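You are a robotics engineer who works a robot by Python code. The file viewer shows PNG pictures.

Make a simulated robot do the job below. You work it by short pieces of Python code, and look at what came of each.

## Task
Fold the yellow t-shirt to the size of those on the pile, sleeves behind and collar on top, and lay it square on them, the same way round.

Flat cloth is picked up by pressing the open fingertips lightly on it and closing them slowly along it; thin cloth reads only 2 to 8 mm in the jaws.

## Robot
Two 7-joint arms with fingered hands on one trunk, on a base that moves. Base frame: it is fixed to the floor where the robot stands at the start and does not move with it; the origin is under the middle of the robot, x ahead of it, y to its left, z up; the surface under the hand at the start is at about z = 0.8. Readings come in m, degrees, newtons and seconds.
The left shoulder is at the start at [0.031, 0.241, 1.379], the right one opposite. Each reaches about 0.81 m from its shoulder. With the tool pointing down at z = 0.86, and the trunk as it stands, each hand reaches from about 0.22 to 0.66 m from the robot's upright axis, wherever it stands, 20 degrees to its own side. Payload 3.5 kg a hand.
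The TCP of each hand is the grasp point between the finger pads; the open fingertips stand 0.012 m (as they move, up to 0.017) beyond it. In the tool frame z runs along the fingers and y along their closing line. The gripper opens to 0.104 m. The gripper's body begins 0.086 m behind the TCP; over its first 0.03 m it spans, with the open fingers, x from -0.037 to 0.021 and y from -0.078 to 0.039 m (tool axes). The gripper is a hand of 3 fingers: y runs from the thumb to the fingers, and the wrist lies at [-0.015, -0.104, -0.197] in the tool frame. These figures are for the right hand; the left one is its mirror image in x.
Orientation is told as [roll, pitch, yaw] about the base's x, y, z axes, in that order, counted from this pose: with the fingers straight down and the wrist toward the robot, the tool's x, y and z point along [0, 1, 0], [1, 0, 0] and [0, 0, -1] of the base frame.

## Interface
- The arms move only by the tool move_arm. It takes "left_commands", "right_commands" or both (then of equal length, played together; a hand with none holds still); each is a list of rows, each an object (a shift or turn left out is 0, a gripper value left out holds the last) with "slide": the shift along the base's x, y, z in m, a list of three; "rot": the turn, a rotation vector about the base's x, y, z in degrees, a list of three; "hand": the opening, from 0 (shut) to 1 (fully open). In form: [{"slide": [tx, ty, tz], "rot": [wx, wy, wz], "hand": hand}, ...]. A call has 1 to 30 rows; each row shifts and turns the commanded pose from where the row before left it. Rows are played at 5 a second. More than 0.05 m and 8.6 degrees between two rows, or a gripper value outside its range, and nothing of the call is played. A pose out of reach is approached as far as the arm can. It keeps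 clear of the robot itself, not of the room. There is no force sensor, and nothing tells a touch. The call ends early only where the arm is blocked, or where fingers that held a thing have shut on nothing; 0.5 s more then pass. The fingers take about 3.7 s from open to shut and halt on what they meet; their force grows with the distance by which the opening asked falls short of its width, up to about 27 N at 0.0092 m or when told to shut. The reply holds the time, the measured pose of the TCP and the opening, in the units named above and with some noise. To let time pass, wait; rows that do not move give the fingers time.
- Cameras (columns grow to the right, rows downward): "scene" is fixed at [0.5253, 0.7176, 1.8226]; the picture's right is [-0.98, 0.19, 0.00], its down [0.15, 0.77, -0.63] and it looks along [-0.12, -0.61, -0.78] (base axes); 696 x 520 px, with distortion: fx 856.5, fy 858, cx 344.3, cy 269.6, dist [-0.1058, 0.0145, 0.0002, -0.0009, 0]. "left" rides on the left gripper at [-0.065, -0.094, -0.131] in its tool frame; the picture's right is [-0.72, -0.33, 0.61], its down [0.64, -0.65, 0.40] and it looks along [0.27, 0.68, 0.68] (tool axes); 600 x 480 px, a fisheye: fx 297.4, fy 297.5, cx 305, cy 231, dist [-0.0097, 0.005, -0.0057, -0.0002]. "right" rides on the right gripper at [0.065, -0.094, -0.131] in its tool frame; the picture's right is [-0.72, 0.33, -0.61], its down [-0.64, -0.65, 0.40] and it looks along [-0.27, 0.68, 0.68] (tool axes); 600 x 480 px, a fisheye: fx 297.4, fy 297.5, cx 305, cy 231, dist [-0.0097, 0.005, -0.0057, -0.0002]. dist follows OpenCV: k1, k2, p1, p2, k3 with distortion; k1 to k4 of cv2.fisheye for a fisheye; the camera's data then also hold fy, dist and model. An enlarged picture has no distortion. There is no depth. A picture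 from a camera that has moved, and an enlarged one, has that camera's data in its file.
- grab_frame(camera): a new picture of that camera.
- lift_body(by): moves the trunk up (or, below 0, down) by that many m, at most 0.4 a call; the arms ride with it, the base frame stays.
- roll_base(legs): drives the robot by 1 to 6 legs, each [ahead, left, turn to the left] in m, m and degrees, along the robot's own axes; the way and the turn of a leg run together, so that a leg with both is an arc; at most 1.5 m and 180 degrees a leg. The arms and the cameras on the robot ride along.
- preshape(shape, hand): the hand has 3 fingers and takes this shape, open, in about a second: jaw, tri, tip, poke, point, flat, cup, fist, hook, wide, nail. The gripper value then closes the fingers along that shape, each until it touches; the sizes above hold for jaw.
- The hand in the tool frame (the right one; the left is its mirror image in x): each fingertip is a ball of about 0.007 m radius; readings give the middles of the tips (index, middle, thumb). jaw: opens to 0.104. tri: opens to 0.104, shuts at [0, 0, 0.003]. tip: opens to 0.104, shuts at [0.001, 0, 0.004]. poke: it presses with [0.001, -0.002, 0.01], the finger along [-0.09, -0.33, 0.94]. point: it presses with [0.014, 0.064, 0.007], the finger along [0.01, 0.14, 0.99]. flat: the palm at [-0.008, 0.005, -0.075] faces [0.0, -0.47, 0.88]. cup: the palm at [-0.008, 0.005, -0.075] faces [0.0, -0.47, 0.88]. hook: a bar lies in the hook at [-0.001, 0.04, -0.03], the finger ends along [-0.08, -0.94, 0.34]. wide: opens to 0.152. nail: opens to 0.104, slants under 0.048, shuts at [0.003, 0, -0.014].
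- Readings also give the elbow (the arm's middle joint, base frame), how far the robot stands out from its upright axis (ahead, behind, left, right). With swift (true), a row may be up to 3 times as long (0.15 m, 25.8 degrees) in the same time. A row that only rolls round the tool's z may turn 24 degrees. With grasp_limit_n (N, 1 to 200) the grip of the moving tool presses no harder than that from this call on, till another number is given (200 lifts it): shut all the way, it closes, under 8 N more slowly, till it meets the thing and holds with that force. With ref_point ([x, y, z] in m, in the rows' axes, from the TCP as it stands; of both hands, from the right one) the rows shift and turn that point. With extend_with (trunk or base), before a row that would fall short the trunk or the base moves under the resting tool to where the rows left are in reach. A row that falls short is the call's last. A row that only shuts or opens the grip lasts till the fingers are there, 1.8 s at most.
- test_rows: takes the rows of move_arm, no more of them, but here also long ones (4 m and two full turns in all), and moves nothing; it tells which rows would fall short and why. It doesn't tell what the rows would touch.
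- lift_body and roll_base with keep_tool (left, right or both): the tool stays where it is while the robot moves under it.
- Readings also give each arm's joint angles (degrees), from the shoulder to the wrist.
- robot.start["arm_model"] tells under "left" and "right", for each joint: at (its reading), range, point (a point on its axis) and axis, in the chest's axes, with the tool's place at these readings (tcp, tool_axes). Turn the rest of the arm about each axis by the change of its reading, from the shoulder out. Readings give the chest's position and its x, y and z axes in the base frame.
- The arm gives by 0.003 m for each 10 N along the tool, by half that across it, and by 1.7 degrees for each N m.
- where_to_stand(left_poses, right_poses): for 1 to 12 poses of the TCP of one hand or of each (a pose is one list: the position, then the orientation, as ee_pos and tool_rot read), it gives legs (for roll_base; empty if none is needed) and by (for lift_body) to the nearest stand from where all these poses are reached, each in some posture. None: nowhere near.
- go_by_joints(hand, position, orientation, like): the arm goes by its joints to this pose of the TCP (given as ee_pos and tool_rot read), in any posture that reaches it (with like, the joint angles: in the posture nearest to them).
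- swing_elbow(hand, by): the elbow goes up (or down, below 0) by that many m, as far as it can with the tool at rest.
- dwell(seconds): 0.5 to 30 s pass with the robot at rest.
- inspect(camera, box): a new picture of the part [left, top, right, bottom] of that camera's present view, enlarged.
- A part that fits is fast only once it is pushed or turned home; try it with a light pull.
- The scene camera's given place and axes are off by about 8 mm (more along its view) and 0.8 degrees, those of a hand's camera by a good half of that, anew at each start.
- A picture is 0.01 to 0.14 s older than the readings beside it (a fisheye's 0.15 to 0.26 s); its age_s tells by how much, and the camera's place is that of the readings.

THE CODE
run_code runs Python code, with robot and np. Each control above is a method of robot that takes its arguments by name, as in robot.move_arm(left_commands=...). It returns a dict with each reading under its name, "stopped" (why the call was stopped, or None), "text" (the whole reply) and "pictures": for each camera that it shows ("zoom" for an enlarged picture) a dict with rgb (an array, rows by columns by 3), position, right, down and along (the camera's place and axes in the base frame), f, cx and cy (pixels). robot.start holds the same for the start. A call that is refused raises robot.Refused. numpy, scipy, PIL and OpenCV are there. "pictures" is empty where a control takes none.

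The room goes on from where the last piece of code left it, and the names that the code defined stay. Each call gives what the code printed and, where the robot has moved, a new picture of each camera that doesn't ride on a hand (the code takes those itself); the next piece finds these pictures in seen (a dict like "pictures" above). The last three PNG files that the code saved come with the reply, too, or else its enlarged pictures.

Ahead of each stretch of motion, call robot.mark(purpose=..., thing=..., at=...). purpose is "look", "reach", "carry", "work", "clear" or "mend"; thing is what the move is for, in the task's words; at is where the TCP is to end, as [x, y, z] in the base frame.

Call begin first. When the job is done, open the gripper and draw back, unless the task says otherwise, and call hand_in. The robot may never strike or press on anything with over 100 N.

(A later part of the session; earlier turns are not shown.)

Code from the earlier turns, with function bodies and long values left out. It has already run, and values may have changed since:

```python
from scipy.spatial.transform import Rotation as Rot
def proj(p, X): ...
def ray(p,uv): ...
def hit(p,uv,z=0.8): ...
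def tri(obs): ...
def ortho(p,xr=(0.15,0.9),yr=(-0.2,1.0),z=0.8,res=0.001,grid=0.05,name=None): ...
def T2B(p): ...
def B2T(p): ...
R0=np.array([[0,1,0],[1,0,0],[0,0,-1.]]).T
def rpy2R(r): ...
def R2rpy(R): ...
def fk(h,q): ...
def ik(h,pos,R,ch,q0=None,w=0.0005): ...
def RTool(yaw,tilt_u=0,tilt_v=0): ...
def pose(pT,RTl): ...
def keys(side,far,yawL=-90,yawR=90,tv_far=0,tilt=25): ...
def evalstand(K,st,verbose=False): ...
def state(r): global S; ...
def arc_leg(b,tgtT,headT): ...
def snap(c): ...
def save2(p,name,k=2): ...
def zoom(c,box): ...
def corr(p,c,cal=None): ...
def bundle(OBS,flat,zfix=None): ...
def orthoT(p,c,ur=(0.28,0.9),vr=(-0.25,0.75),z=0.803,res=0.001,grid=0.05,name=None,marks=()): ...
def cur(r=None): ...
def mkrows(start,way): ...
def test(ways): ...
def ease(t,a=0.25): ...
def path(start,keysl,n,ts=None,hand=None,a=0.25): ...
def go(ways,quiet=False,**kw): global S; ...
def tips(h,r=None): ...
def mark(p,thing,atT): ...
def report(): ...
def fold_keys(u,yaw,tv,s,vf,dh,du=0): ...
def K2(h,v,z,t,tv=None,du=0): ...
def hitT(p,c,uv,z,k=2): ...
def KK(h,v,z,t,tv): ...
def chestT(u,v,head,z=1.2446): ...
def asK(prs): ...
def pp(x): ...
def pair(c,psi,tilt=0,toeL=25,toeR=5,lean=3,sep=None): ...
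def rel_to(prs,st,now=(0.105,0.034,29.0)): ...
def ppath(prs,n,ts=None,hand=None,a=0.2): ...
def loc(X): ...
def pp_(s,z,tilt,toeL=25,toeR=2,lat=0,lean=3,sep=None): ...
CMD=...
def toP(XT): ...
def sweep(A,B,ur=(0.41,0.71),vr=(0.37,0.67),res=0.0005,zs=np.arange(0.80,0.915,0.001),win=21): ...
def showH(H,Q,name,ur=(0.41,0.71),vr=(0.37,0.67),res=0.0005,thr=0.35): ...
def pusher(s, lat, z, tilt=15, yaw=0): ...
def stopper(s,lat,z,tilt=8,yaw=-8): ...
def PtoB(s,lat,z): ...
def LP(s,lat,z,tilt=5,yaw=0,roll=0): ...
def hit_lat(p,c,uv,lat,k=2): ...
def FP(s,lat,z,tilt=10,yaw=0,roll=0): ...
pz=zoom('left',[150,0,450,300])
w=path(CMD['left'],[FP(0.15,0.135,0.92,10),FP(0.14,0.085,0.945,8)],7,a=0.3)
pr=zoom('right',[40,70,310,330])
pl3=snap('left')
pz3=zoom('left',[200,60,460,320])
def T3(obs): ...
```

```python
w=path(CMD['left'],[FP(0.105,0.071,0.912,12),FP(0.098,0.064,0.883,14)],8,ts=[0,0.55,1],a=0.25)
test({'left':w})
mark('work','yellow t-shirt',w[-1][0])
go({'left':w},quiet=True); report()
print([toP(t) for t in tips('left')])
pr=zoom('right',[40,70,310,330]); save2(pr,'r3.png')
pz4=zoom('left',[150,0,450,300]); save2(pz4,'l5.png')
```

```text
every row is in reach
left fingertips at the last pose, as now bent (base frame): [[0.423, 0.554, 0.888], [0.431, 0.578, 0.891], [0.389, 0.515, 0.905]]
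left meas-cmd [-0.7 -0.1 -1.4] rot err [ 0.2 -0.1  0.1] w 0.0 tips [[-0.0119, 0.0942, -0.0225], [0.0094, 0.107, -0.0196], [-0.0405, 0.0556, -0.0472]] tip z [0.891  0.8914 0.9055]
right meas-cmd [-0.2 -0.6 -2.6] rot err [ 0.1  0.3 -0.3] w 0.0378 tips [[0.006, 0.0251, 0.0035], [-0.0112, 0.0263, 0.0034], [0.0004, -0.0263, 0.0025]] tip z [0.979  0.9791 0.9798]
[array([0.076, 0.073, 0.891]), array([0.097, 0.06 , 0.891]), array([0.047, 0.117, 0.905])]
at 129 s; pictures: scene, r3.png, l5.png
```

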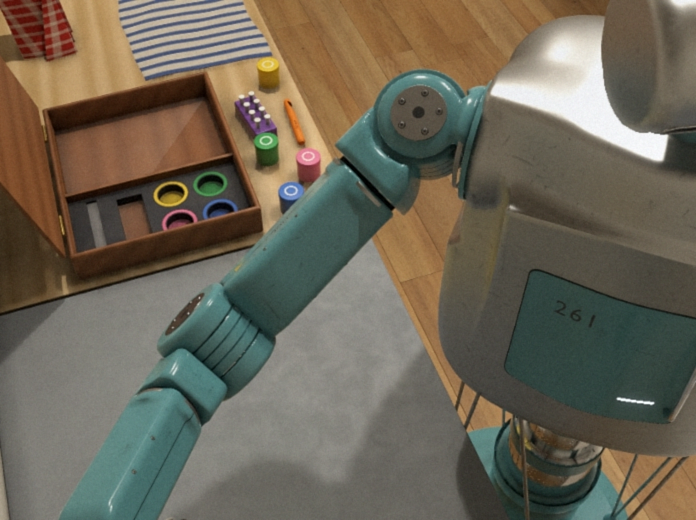

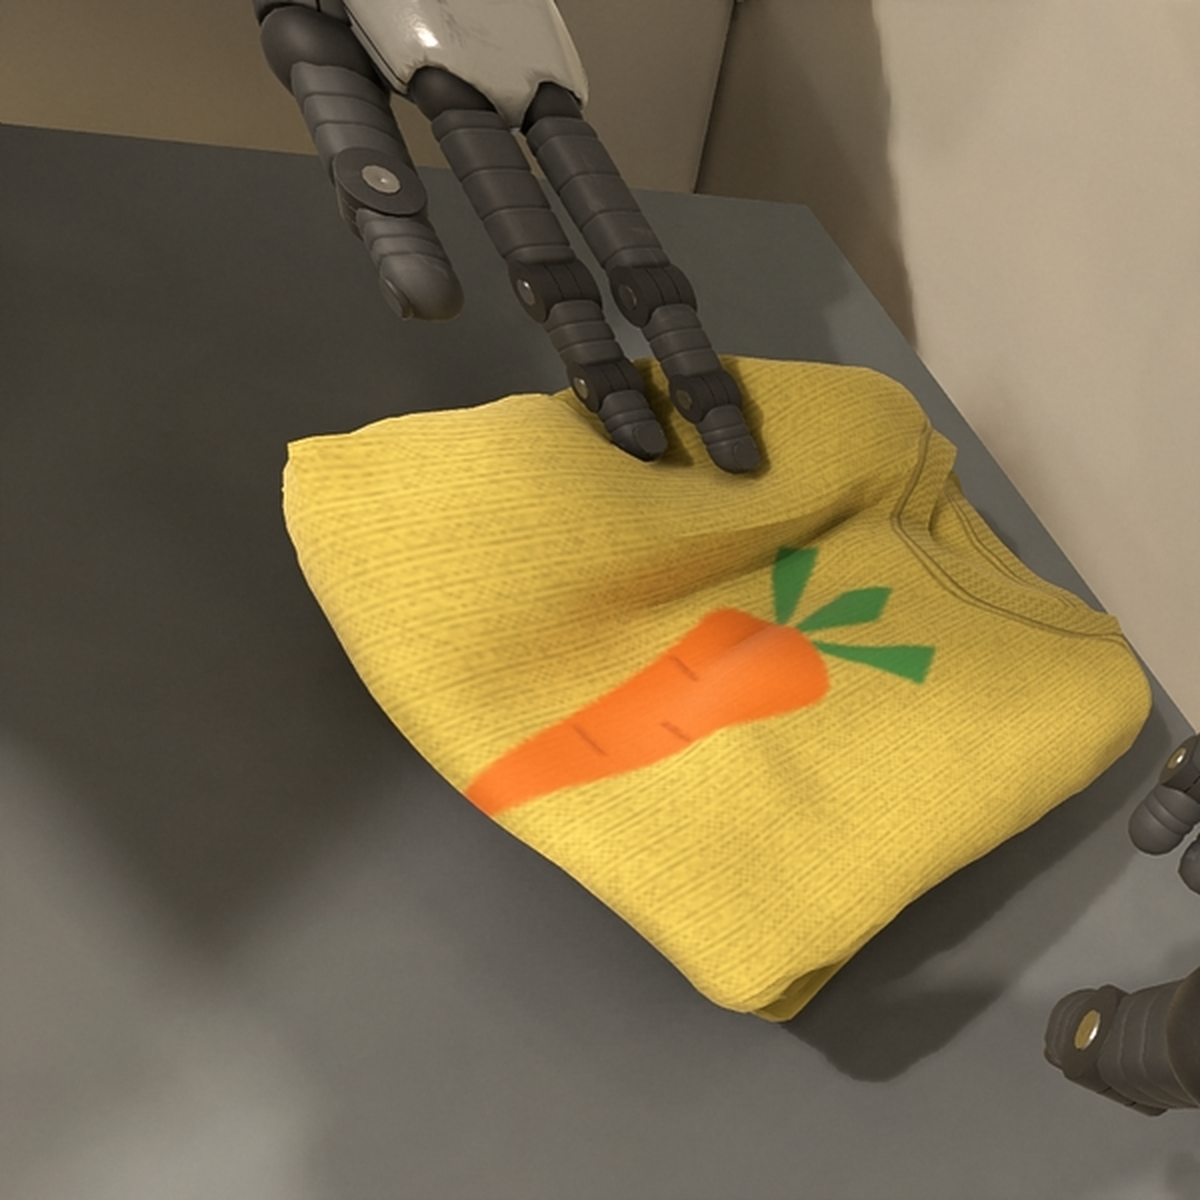

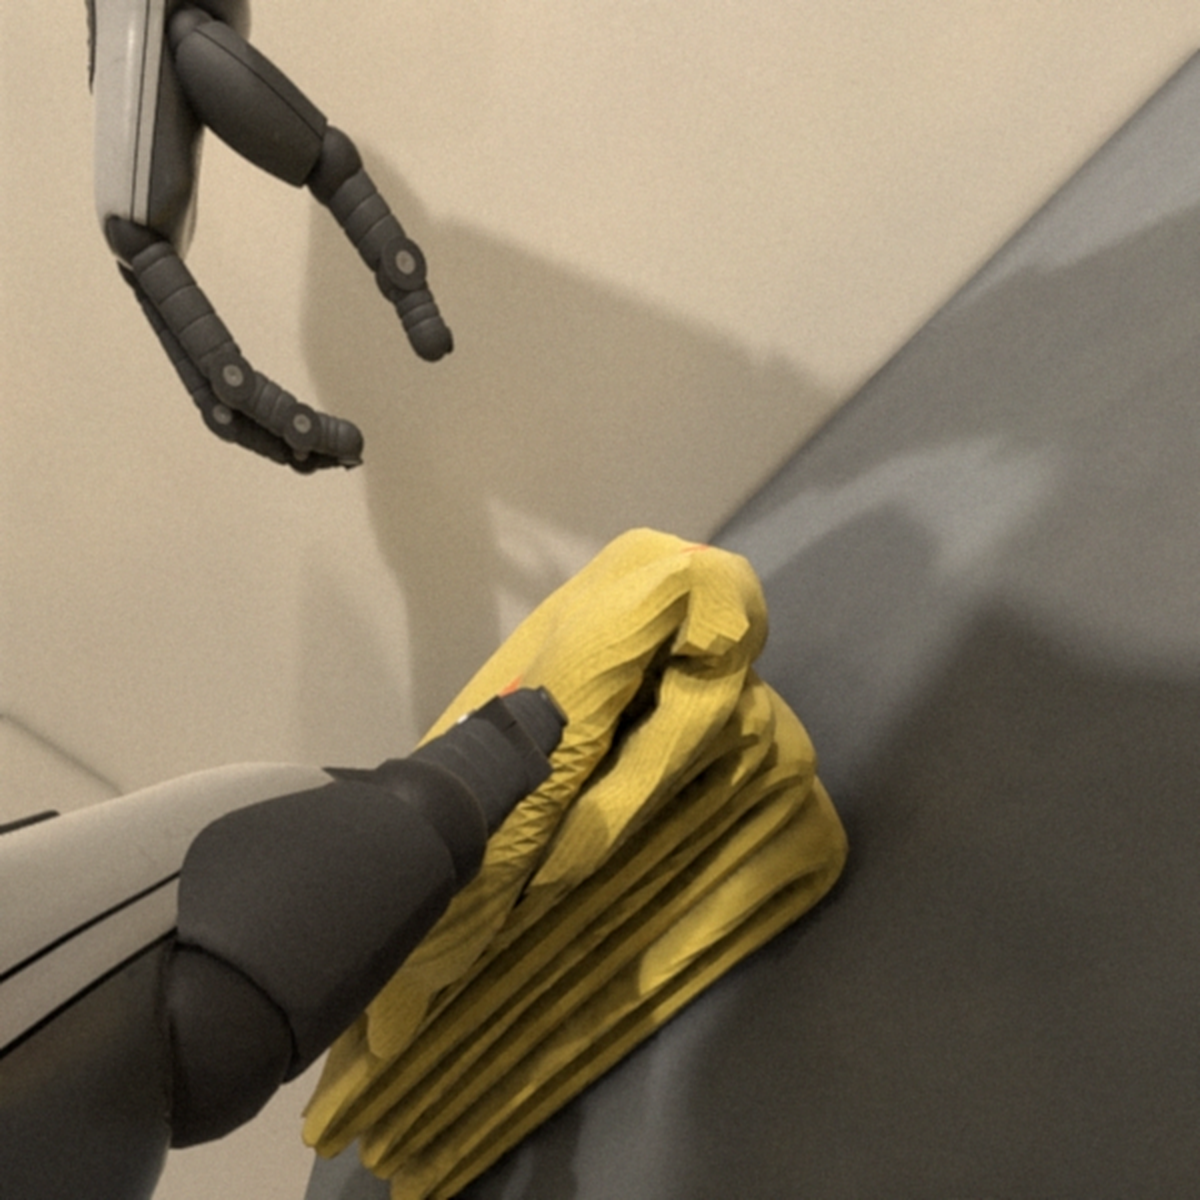

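```python
w=path(CMD['left'],[FP(0.103,0.068,0.915,12),FP(0.14,0.085,0.945,8)],7,ts=[0,0.45,1],a=0.25)
mark('clear','yellow t-shirt',w[-1][0])
go({'left':w},quiet=True)
pr=zoom('right',[40,70,310,330]); save2(pr,'r3.png')
pz5=zoom('left',[200,60,460,320]); save2(pz5,'l5.png')
```

```text
at 131 s; pictures: scene, r3.png, l5.png
```

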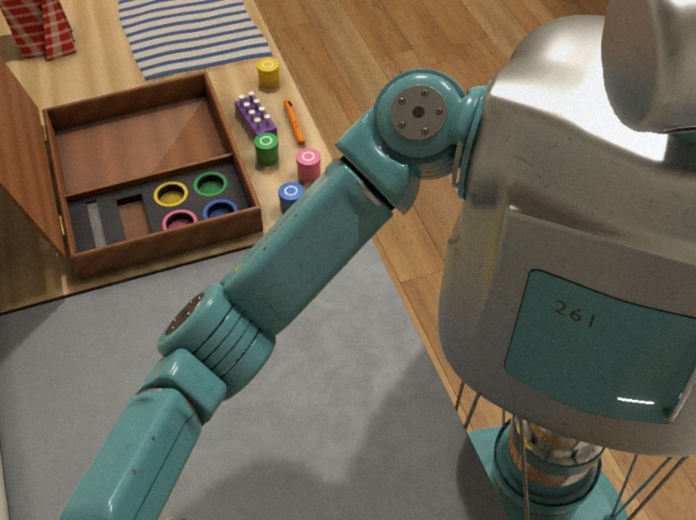

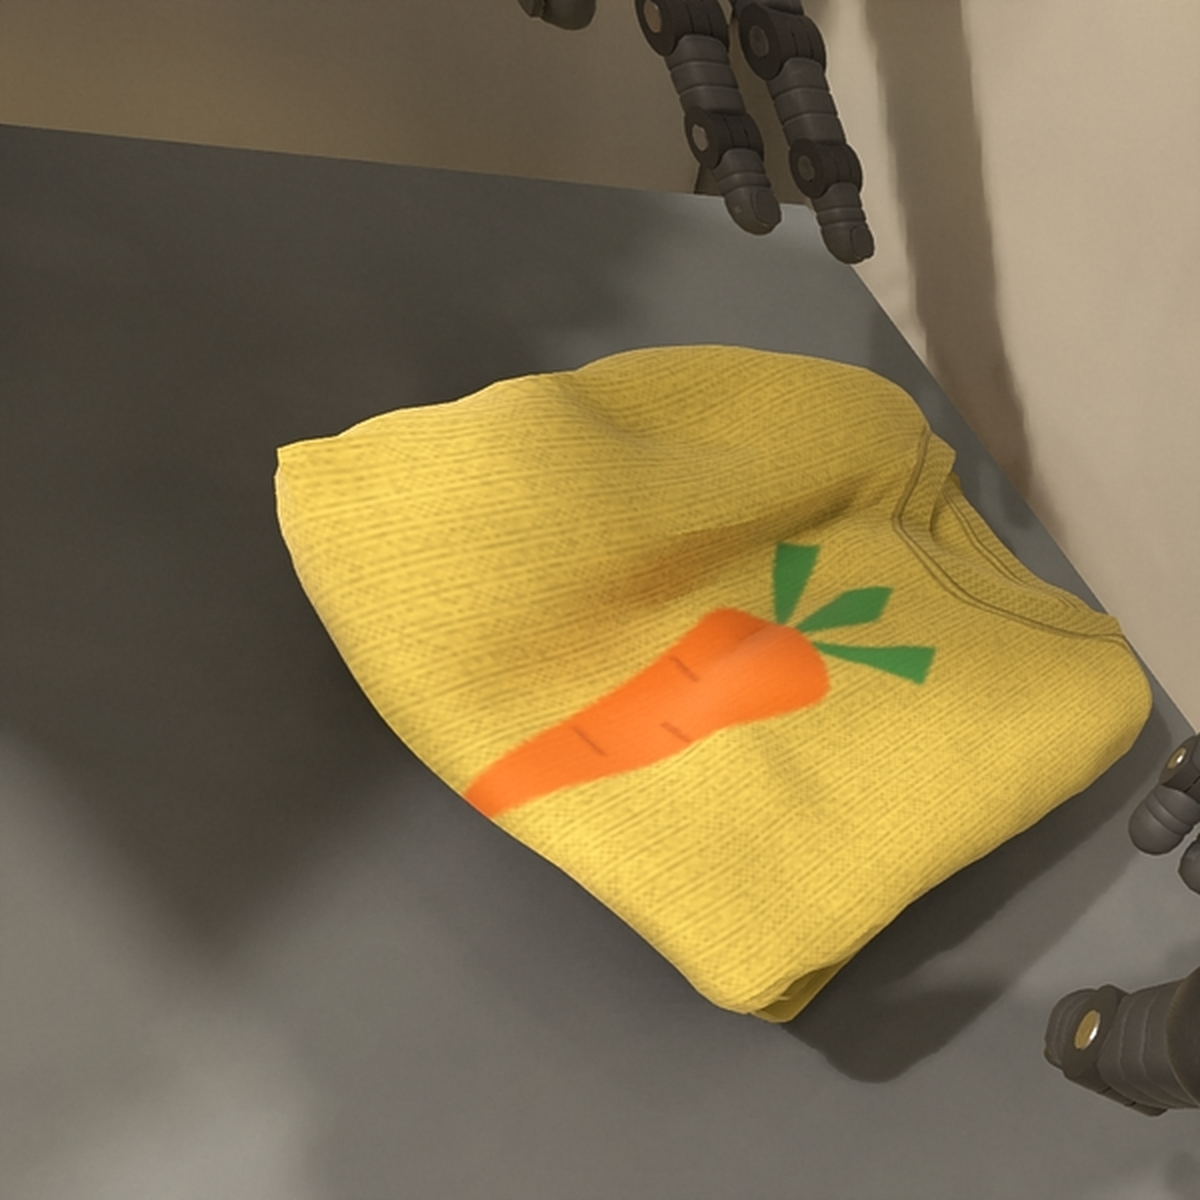

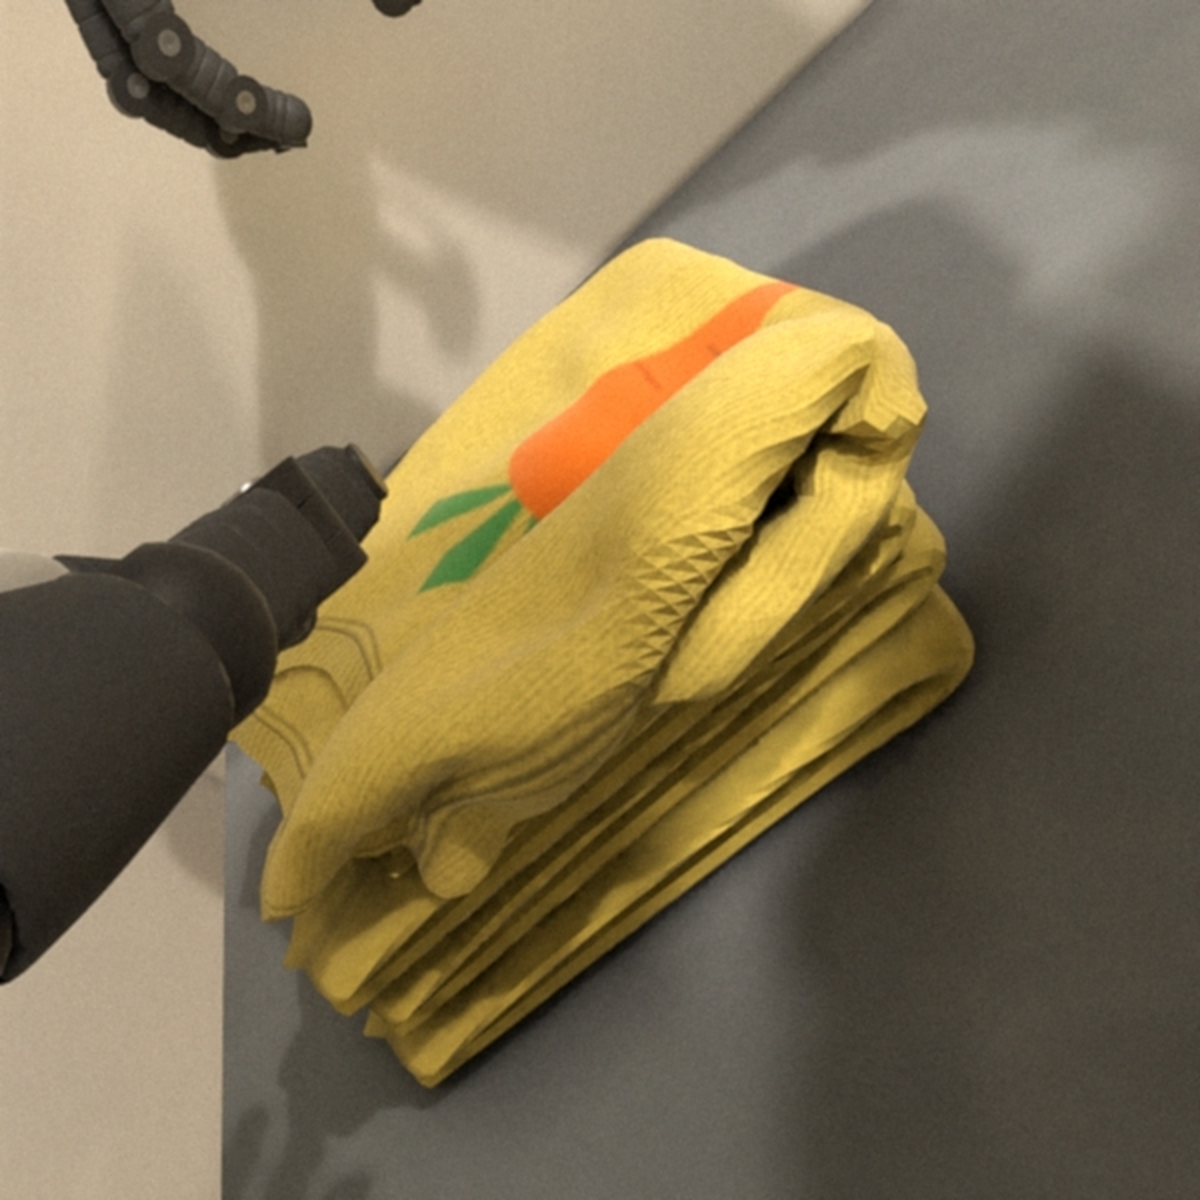

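```python
print(CMD['left'][0],CMD['right'][0])
print(Rot.from_matrix(CMD['right'][1]@R0.T).as_euler('xyz',degrees=True),Rot.from_matrix(CMD['left'][1]@R0.T).as_euler('xyz',degrees=True))
print({k:S[k] for k in S if 'elbow' in k or 'joint' in k})
pL=np.array([0.36,0.53,1.02]); RL=Rot.from_euler('z',15,degrees=True).as_matrix()@CMD['left'][1]
pR=np.array([0.62,0.25,1.04]); RR=CMD['right'][1]
wl=path(CMD['left'],[(pL,RL)],10,a=0.3)
wr=path(CMD['right'],[(pR,RR)],10,hand=list(np.linspace(0.45,1,10)),a=0.3)
r=test({'left':wl,'right':wr})
```

```text
[0.38487741 0.53062685 0.91972959] [0.700622  0.4606304 0.985    ]
[  0.    0.  107.4] [-7.9513867e-16 -8.0000000e+00  5.4000000e+00]
{'left_joint angles': [83.9, 36.4, -105.3, 115.9, 30.5, -44.7, 61.8], 'left_elbow': [-0.078, 0.655, 1.182], 'right_joint angles': [61.1, 28.4, -27.4, 63.9, 68.2, -83.3, -45.6], 'right_elbow': [0.561, 0.227, 1.109], "left joints allow a turn about the tool's z of": [40.0, -130.0]}
every row is in reach
left fingertips at the last pose, as now bent (base frame): [[0.363, 0.608, 1.052], [0.365, 0.634, 1.053], [0.342, 0.563, 1.073]]
right fingertips at the last pose, as now bent (base frame): [[0.561, 0.356, 1.033], [0.576, 0.364, 1.034], [0.589, 0.312, 1.034]]
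at 131 s; pictures: scene
```

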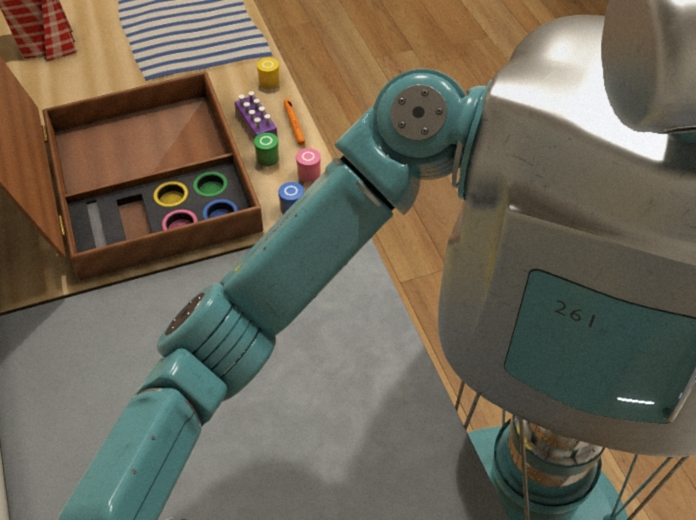

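```python
RR=Rot.from_euler('z',-10,degrees=True).as_matrix()@CMD['right'][1]
wr=path(CMD['right'],[(pR,RR)],10,hand=list(np.linspace(0.45,1,10)),a=0.3)
r=robot.test_rows(left_commands=mkrows(CMD['left'],wl),right_commands=mkrows(CMD['right'],wr)); print(r['text'])
assert 'every row is in reach' in r['text']
mark('clear','yellow t-shirt',pL)
go({'left':wl,'right':wr},quiet=True)
S=robot.preshape(shape='jaw',hand='left'); print(S['stopped'],S['left_gripper_width'],S['right_gripper_width'])
fr=snap('right'); save2(fr,'fr.png')
fl=snap('left'); save2(fl,'fl.png')
```

```text
every row is in reach
left fingertips at the last pose, as now bent (base frame): [[0.363, 0.608, 1.052], [0.365, 0.634, 1.053], [0.342, 0.563, 1.073]]
right fingertips at the last pose, as now bent (base frame): [[0.565, 0.358, 1.033], [0.581, 0.364, 1.034], [0.585, 0.31, 1.034]]
None 0.0989 0.0954
at 135 s; pictures: scene, fr.png, fl.png
```

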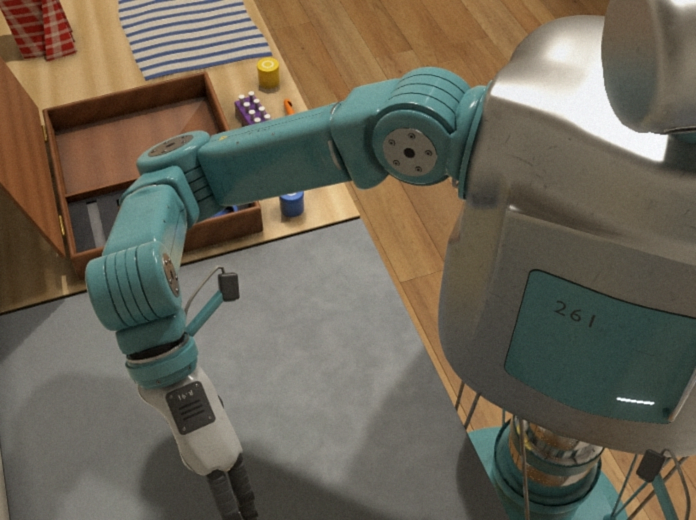

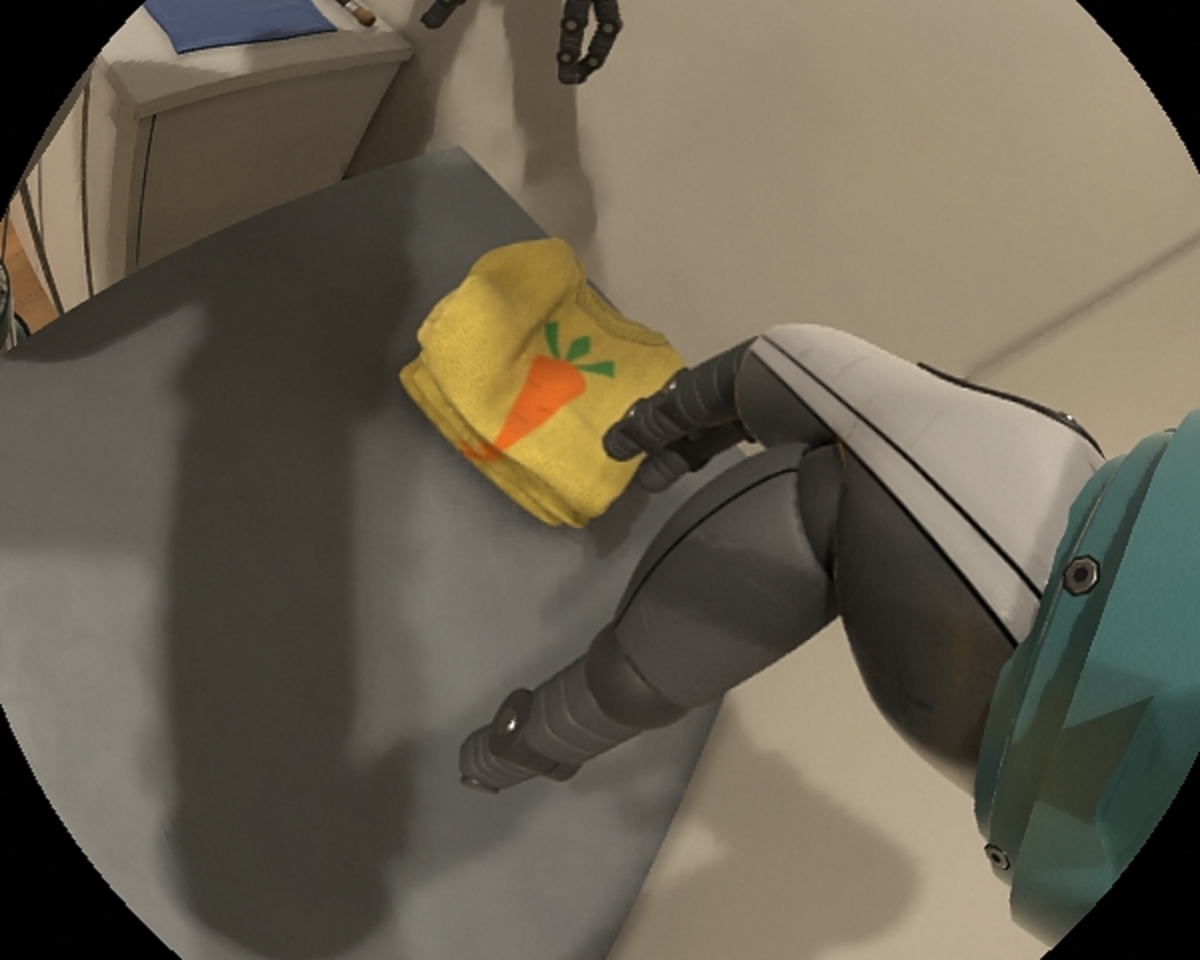

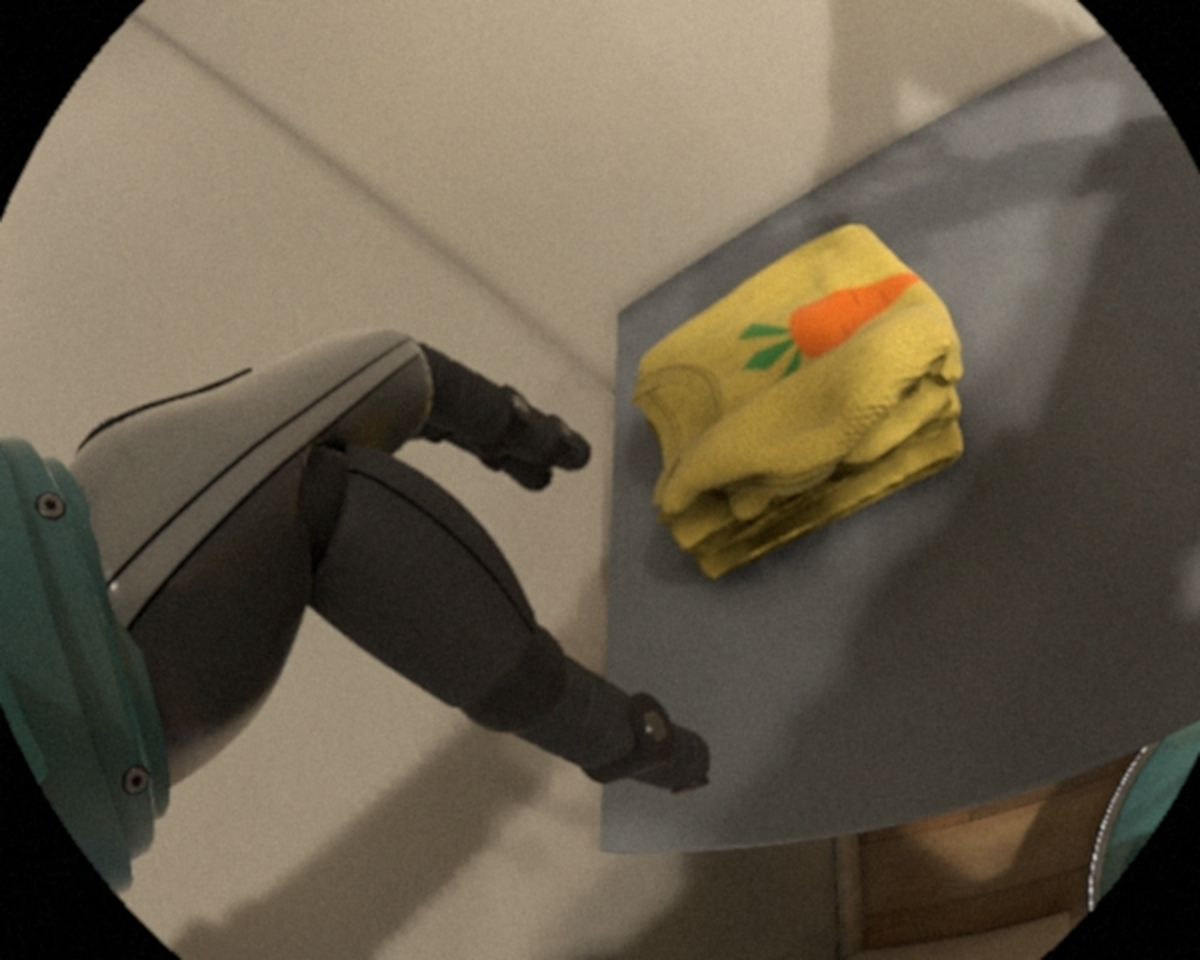

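```python
zr=zoom('right',[185,100,355,270]); save2(zr,'zr.png')
zl=zoom('left',[300,100,500,300]); save2(zl,'zl.png')
for nm,uv in [('pile near-collar corner (mat)',(715,577)),('pile near-fold corner (mat)',(960,455))]:
    print(nm,toP(hitT(fl,'left',uv,0.802)))
print('carrot leaf',T3([(fr,'right',(590,336)),(fl,'left',(744,370))]))
```

```text
pile near-collar corner (mat) [0.209 0.081 0.802]
pile near-fold corner (mat) [0.019 0.083 0.802]
carrot leaf (array([ 0.117, -0.001,  0.882]), array([0.4, 0.4]))
at 138 s; pictures: zr.png, zl.png
```

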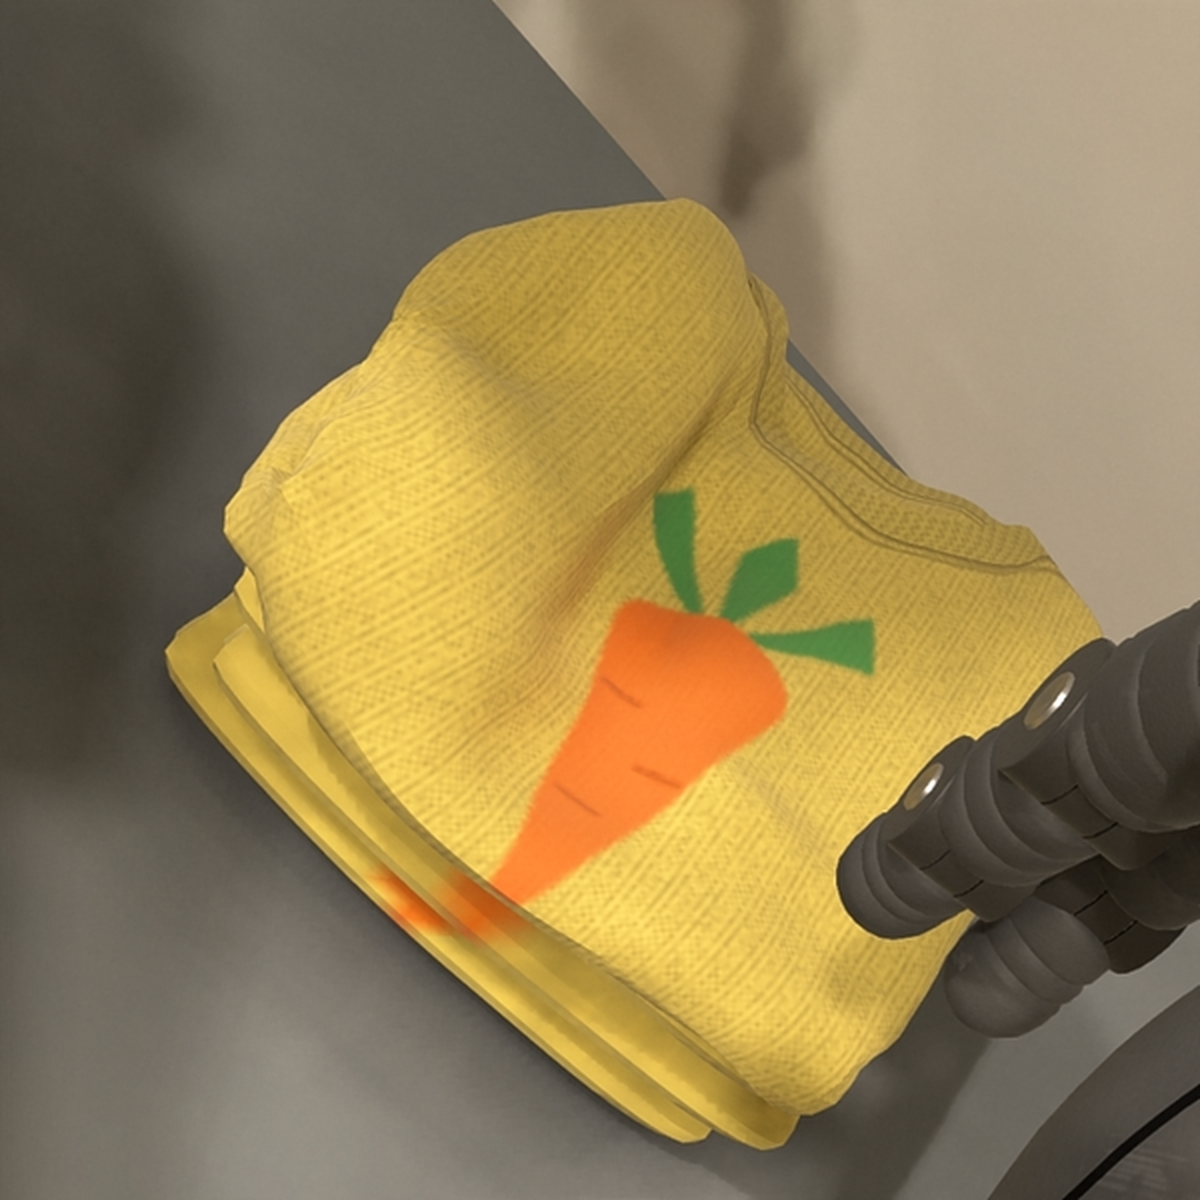

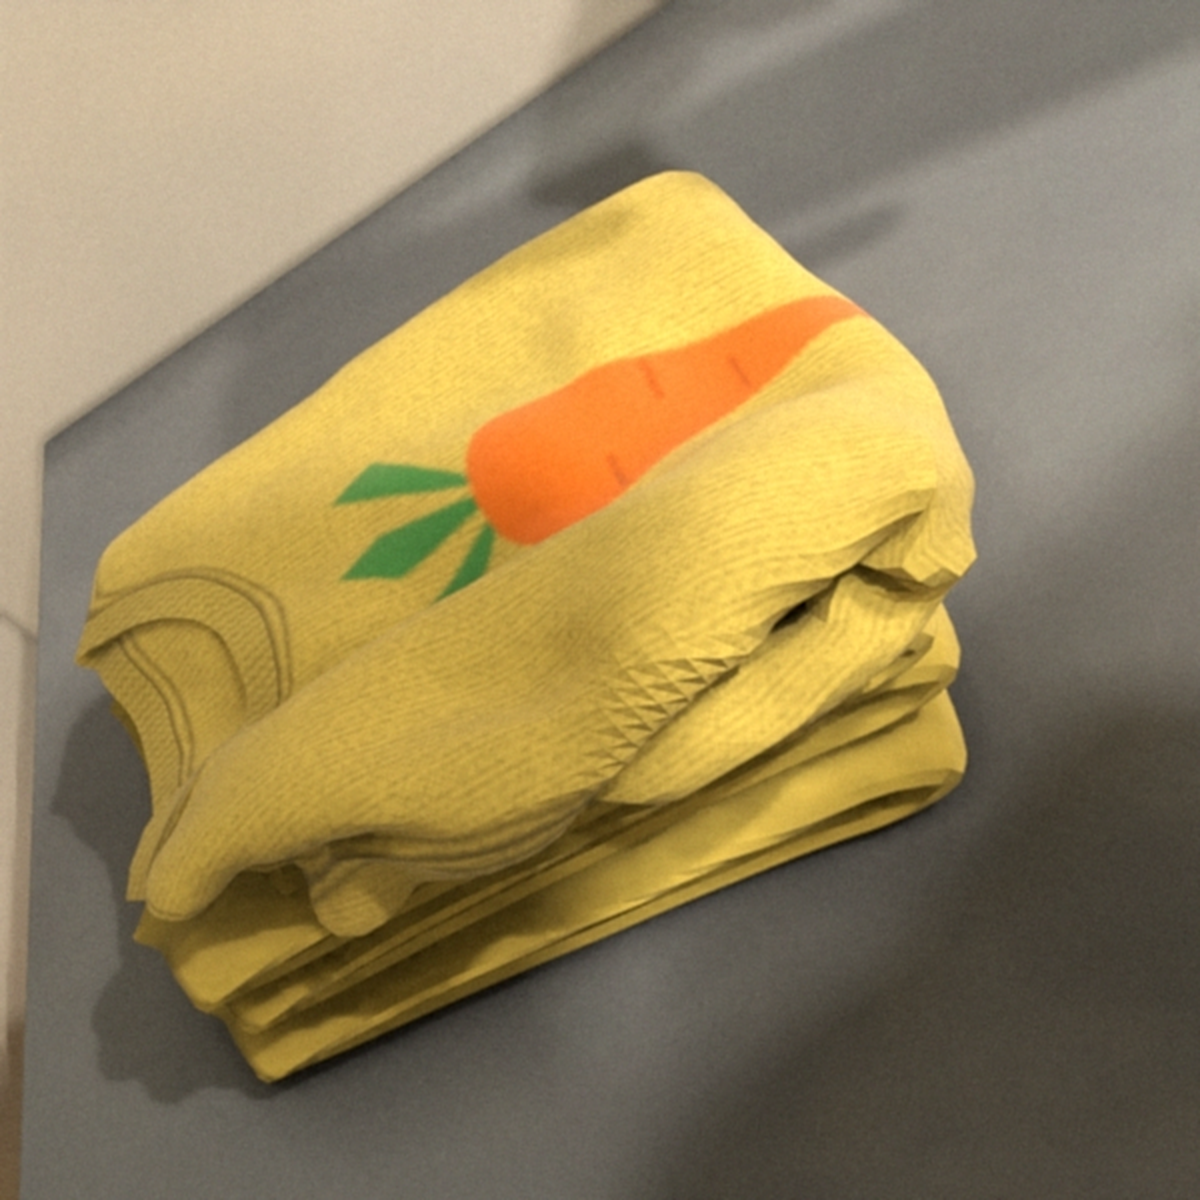

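Request:
hand_in()

```text
Handed in.
```

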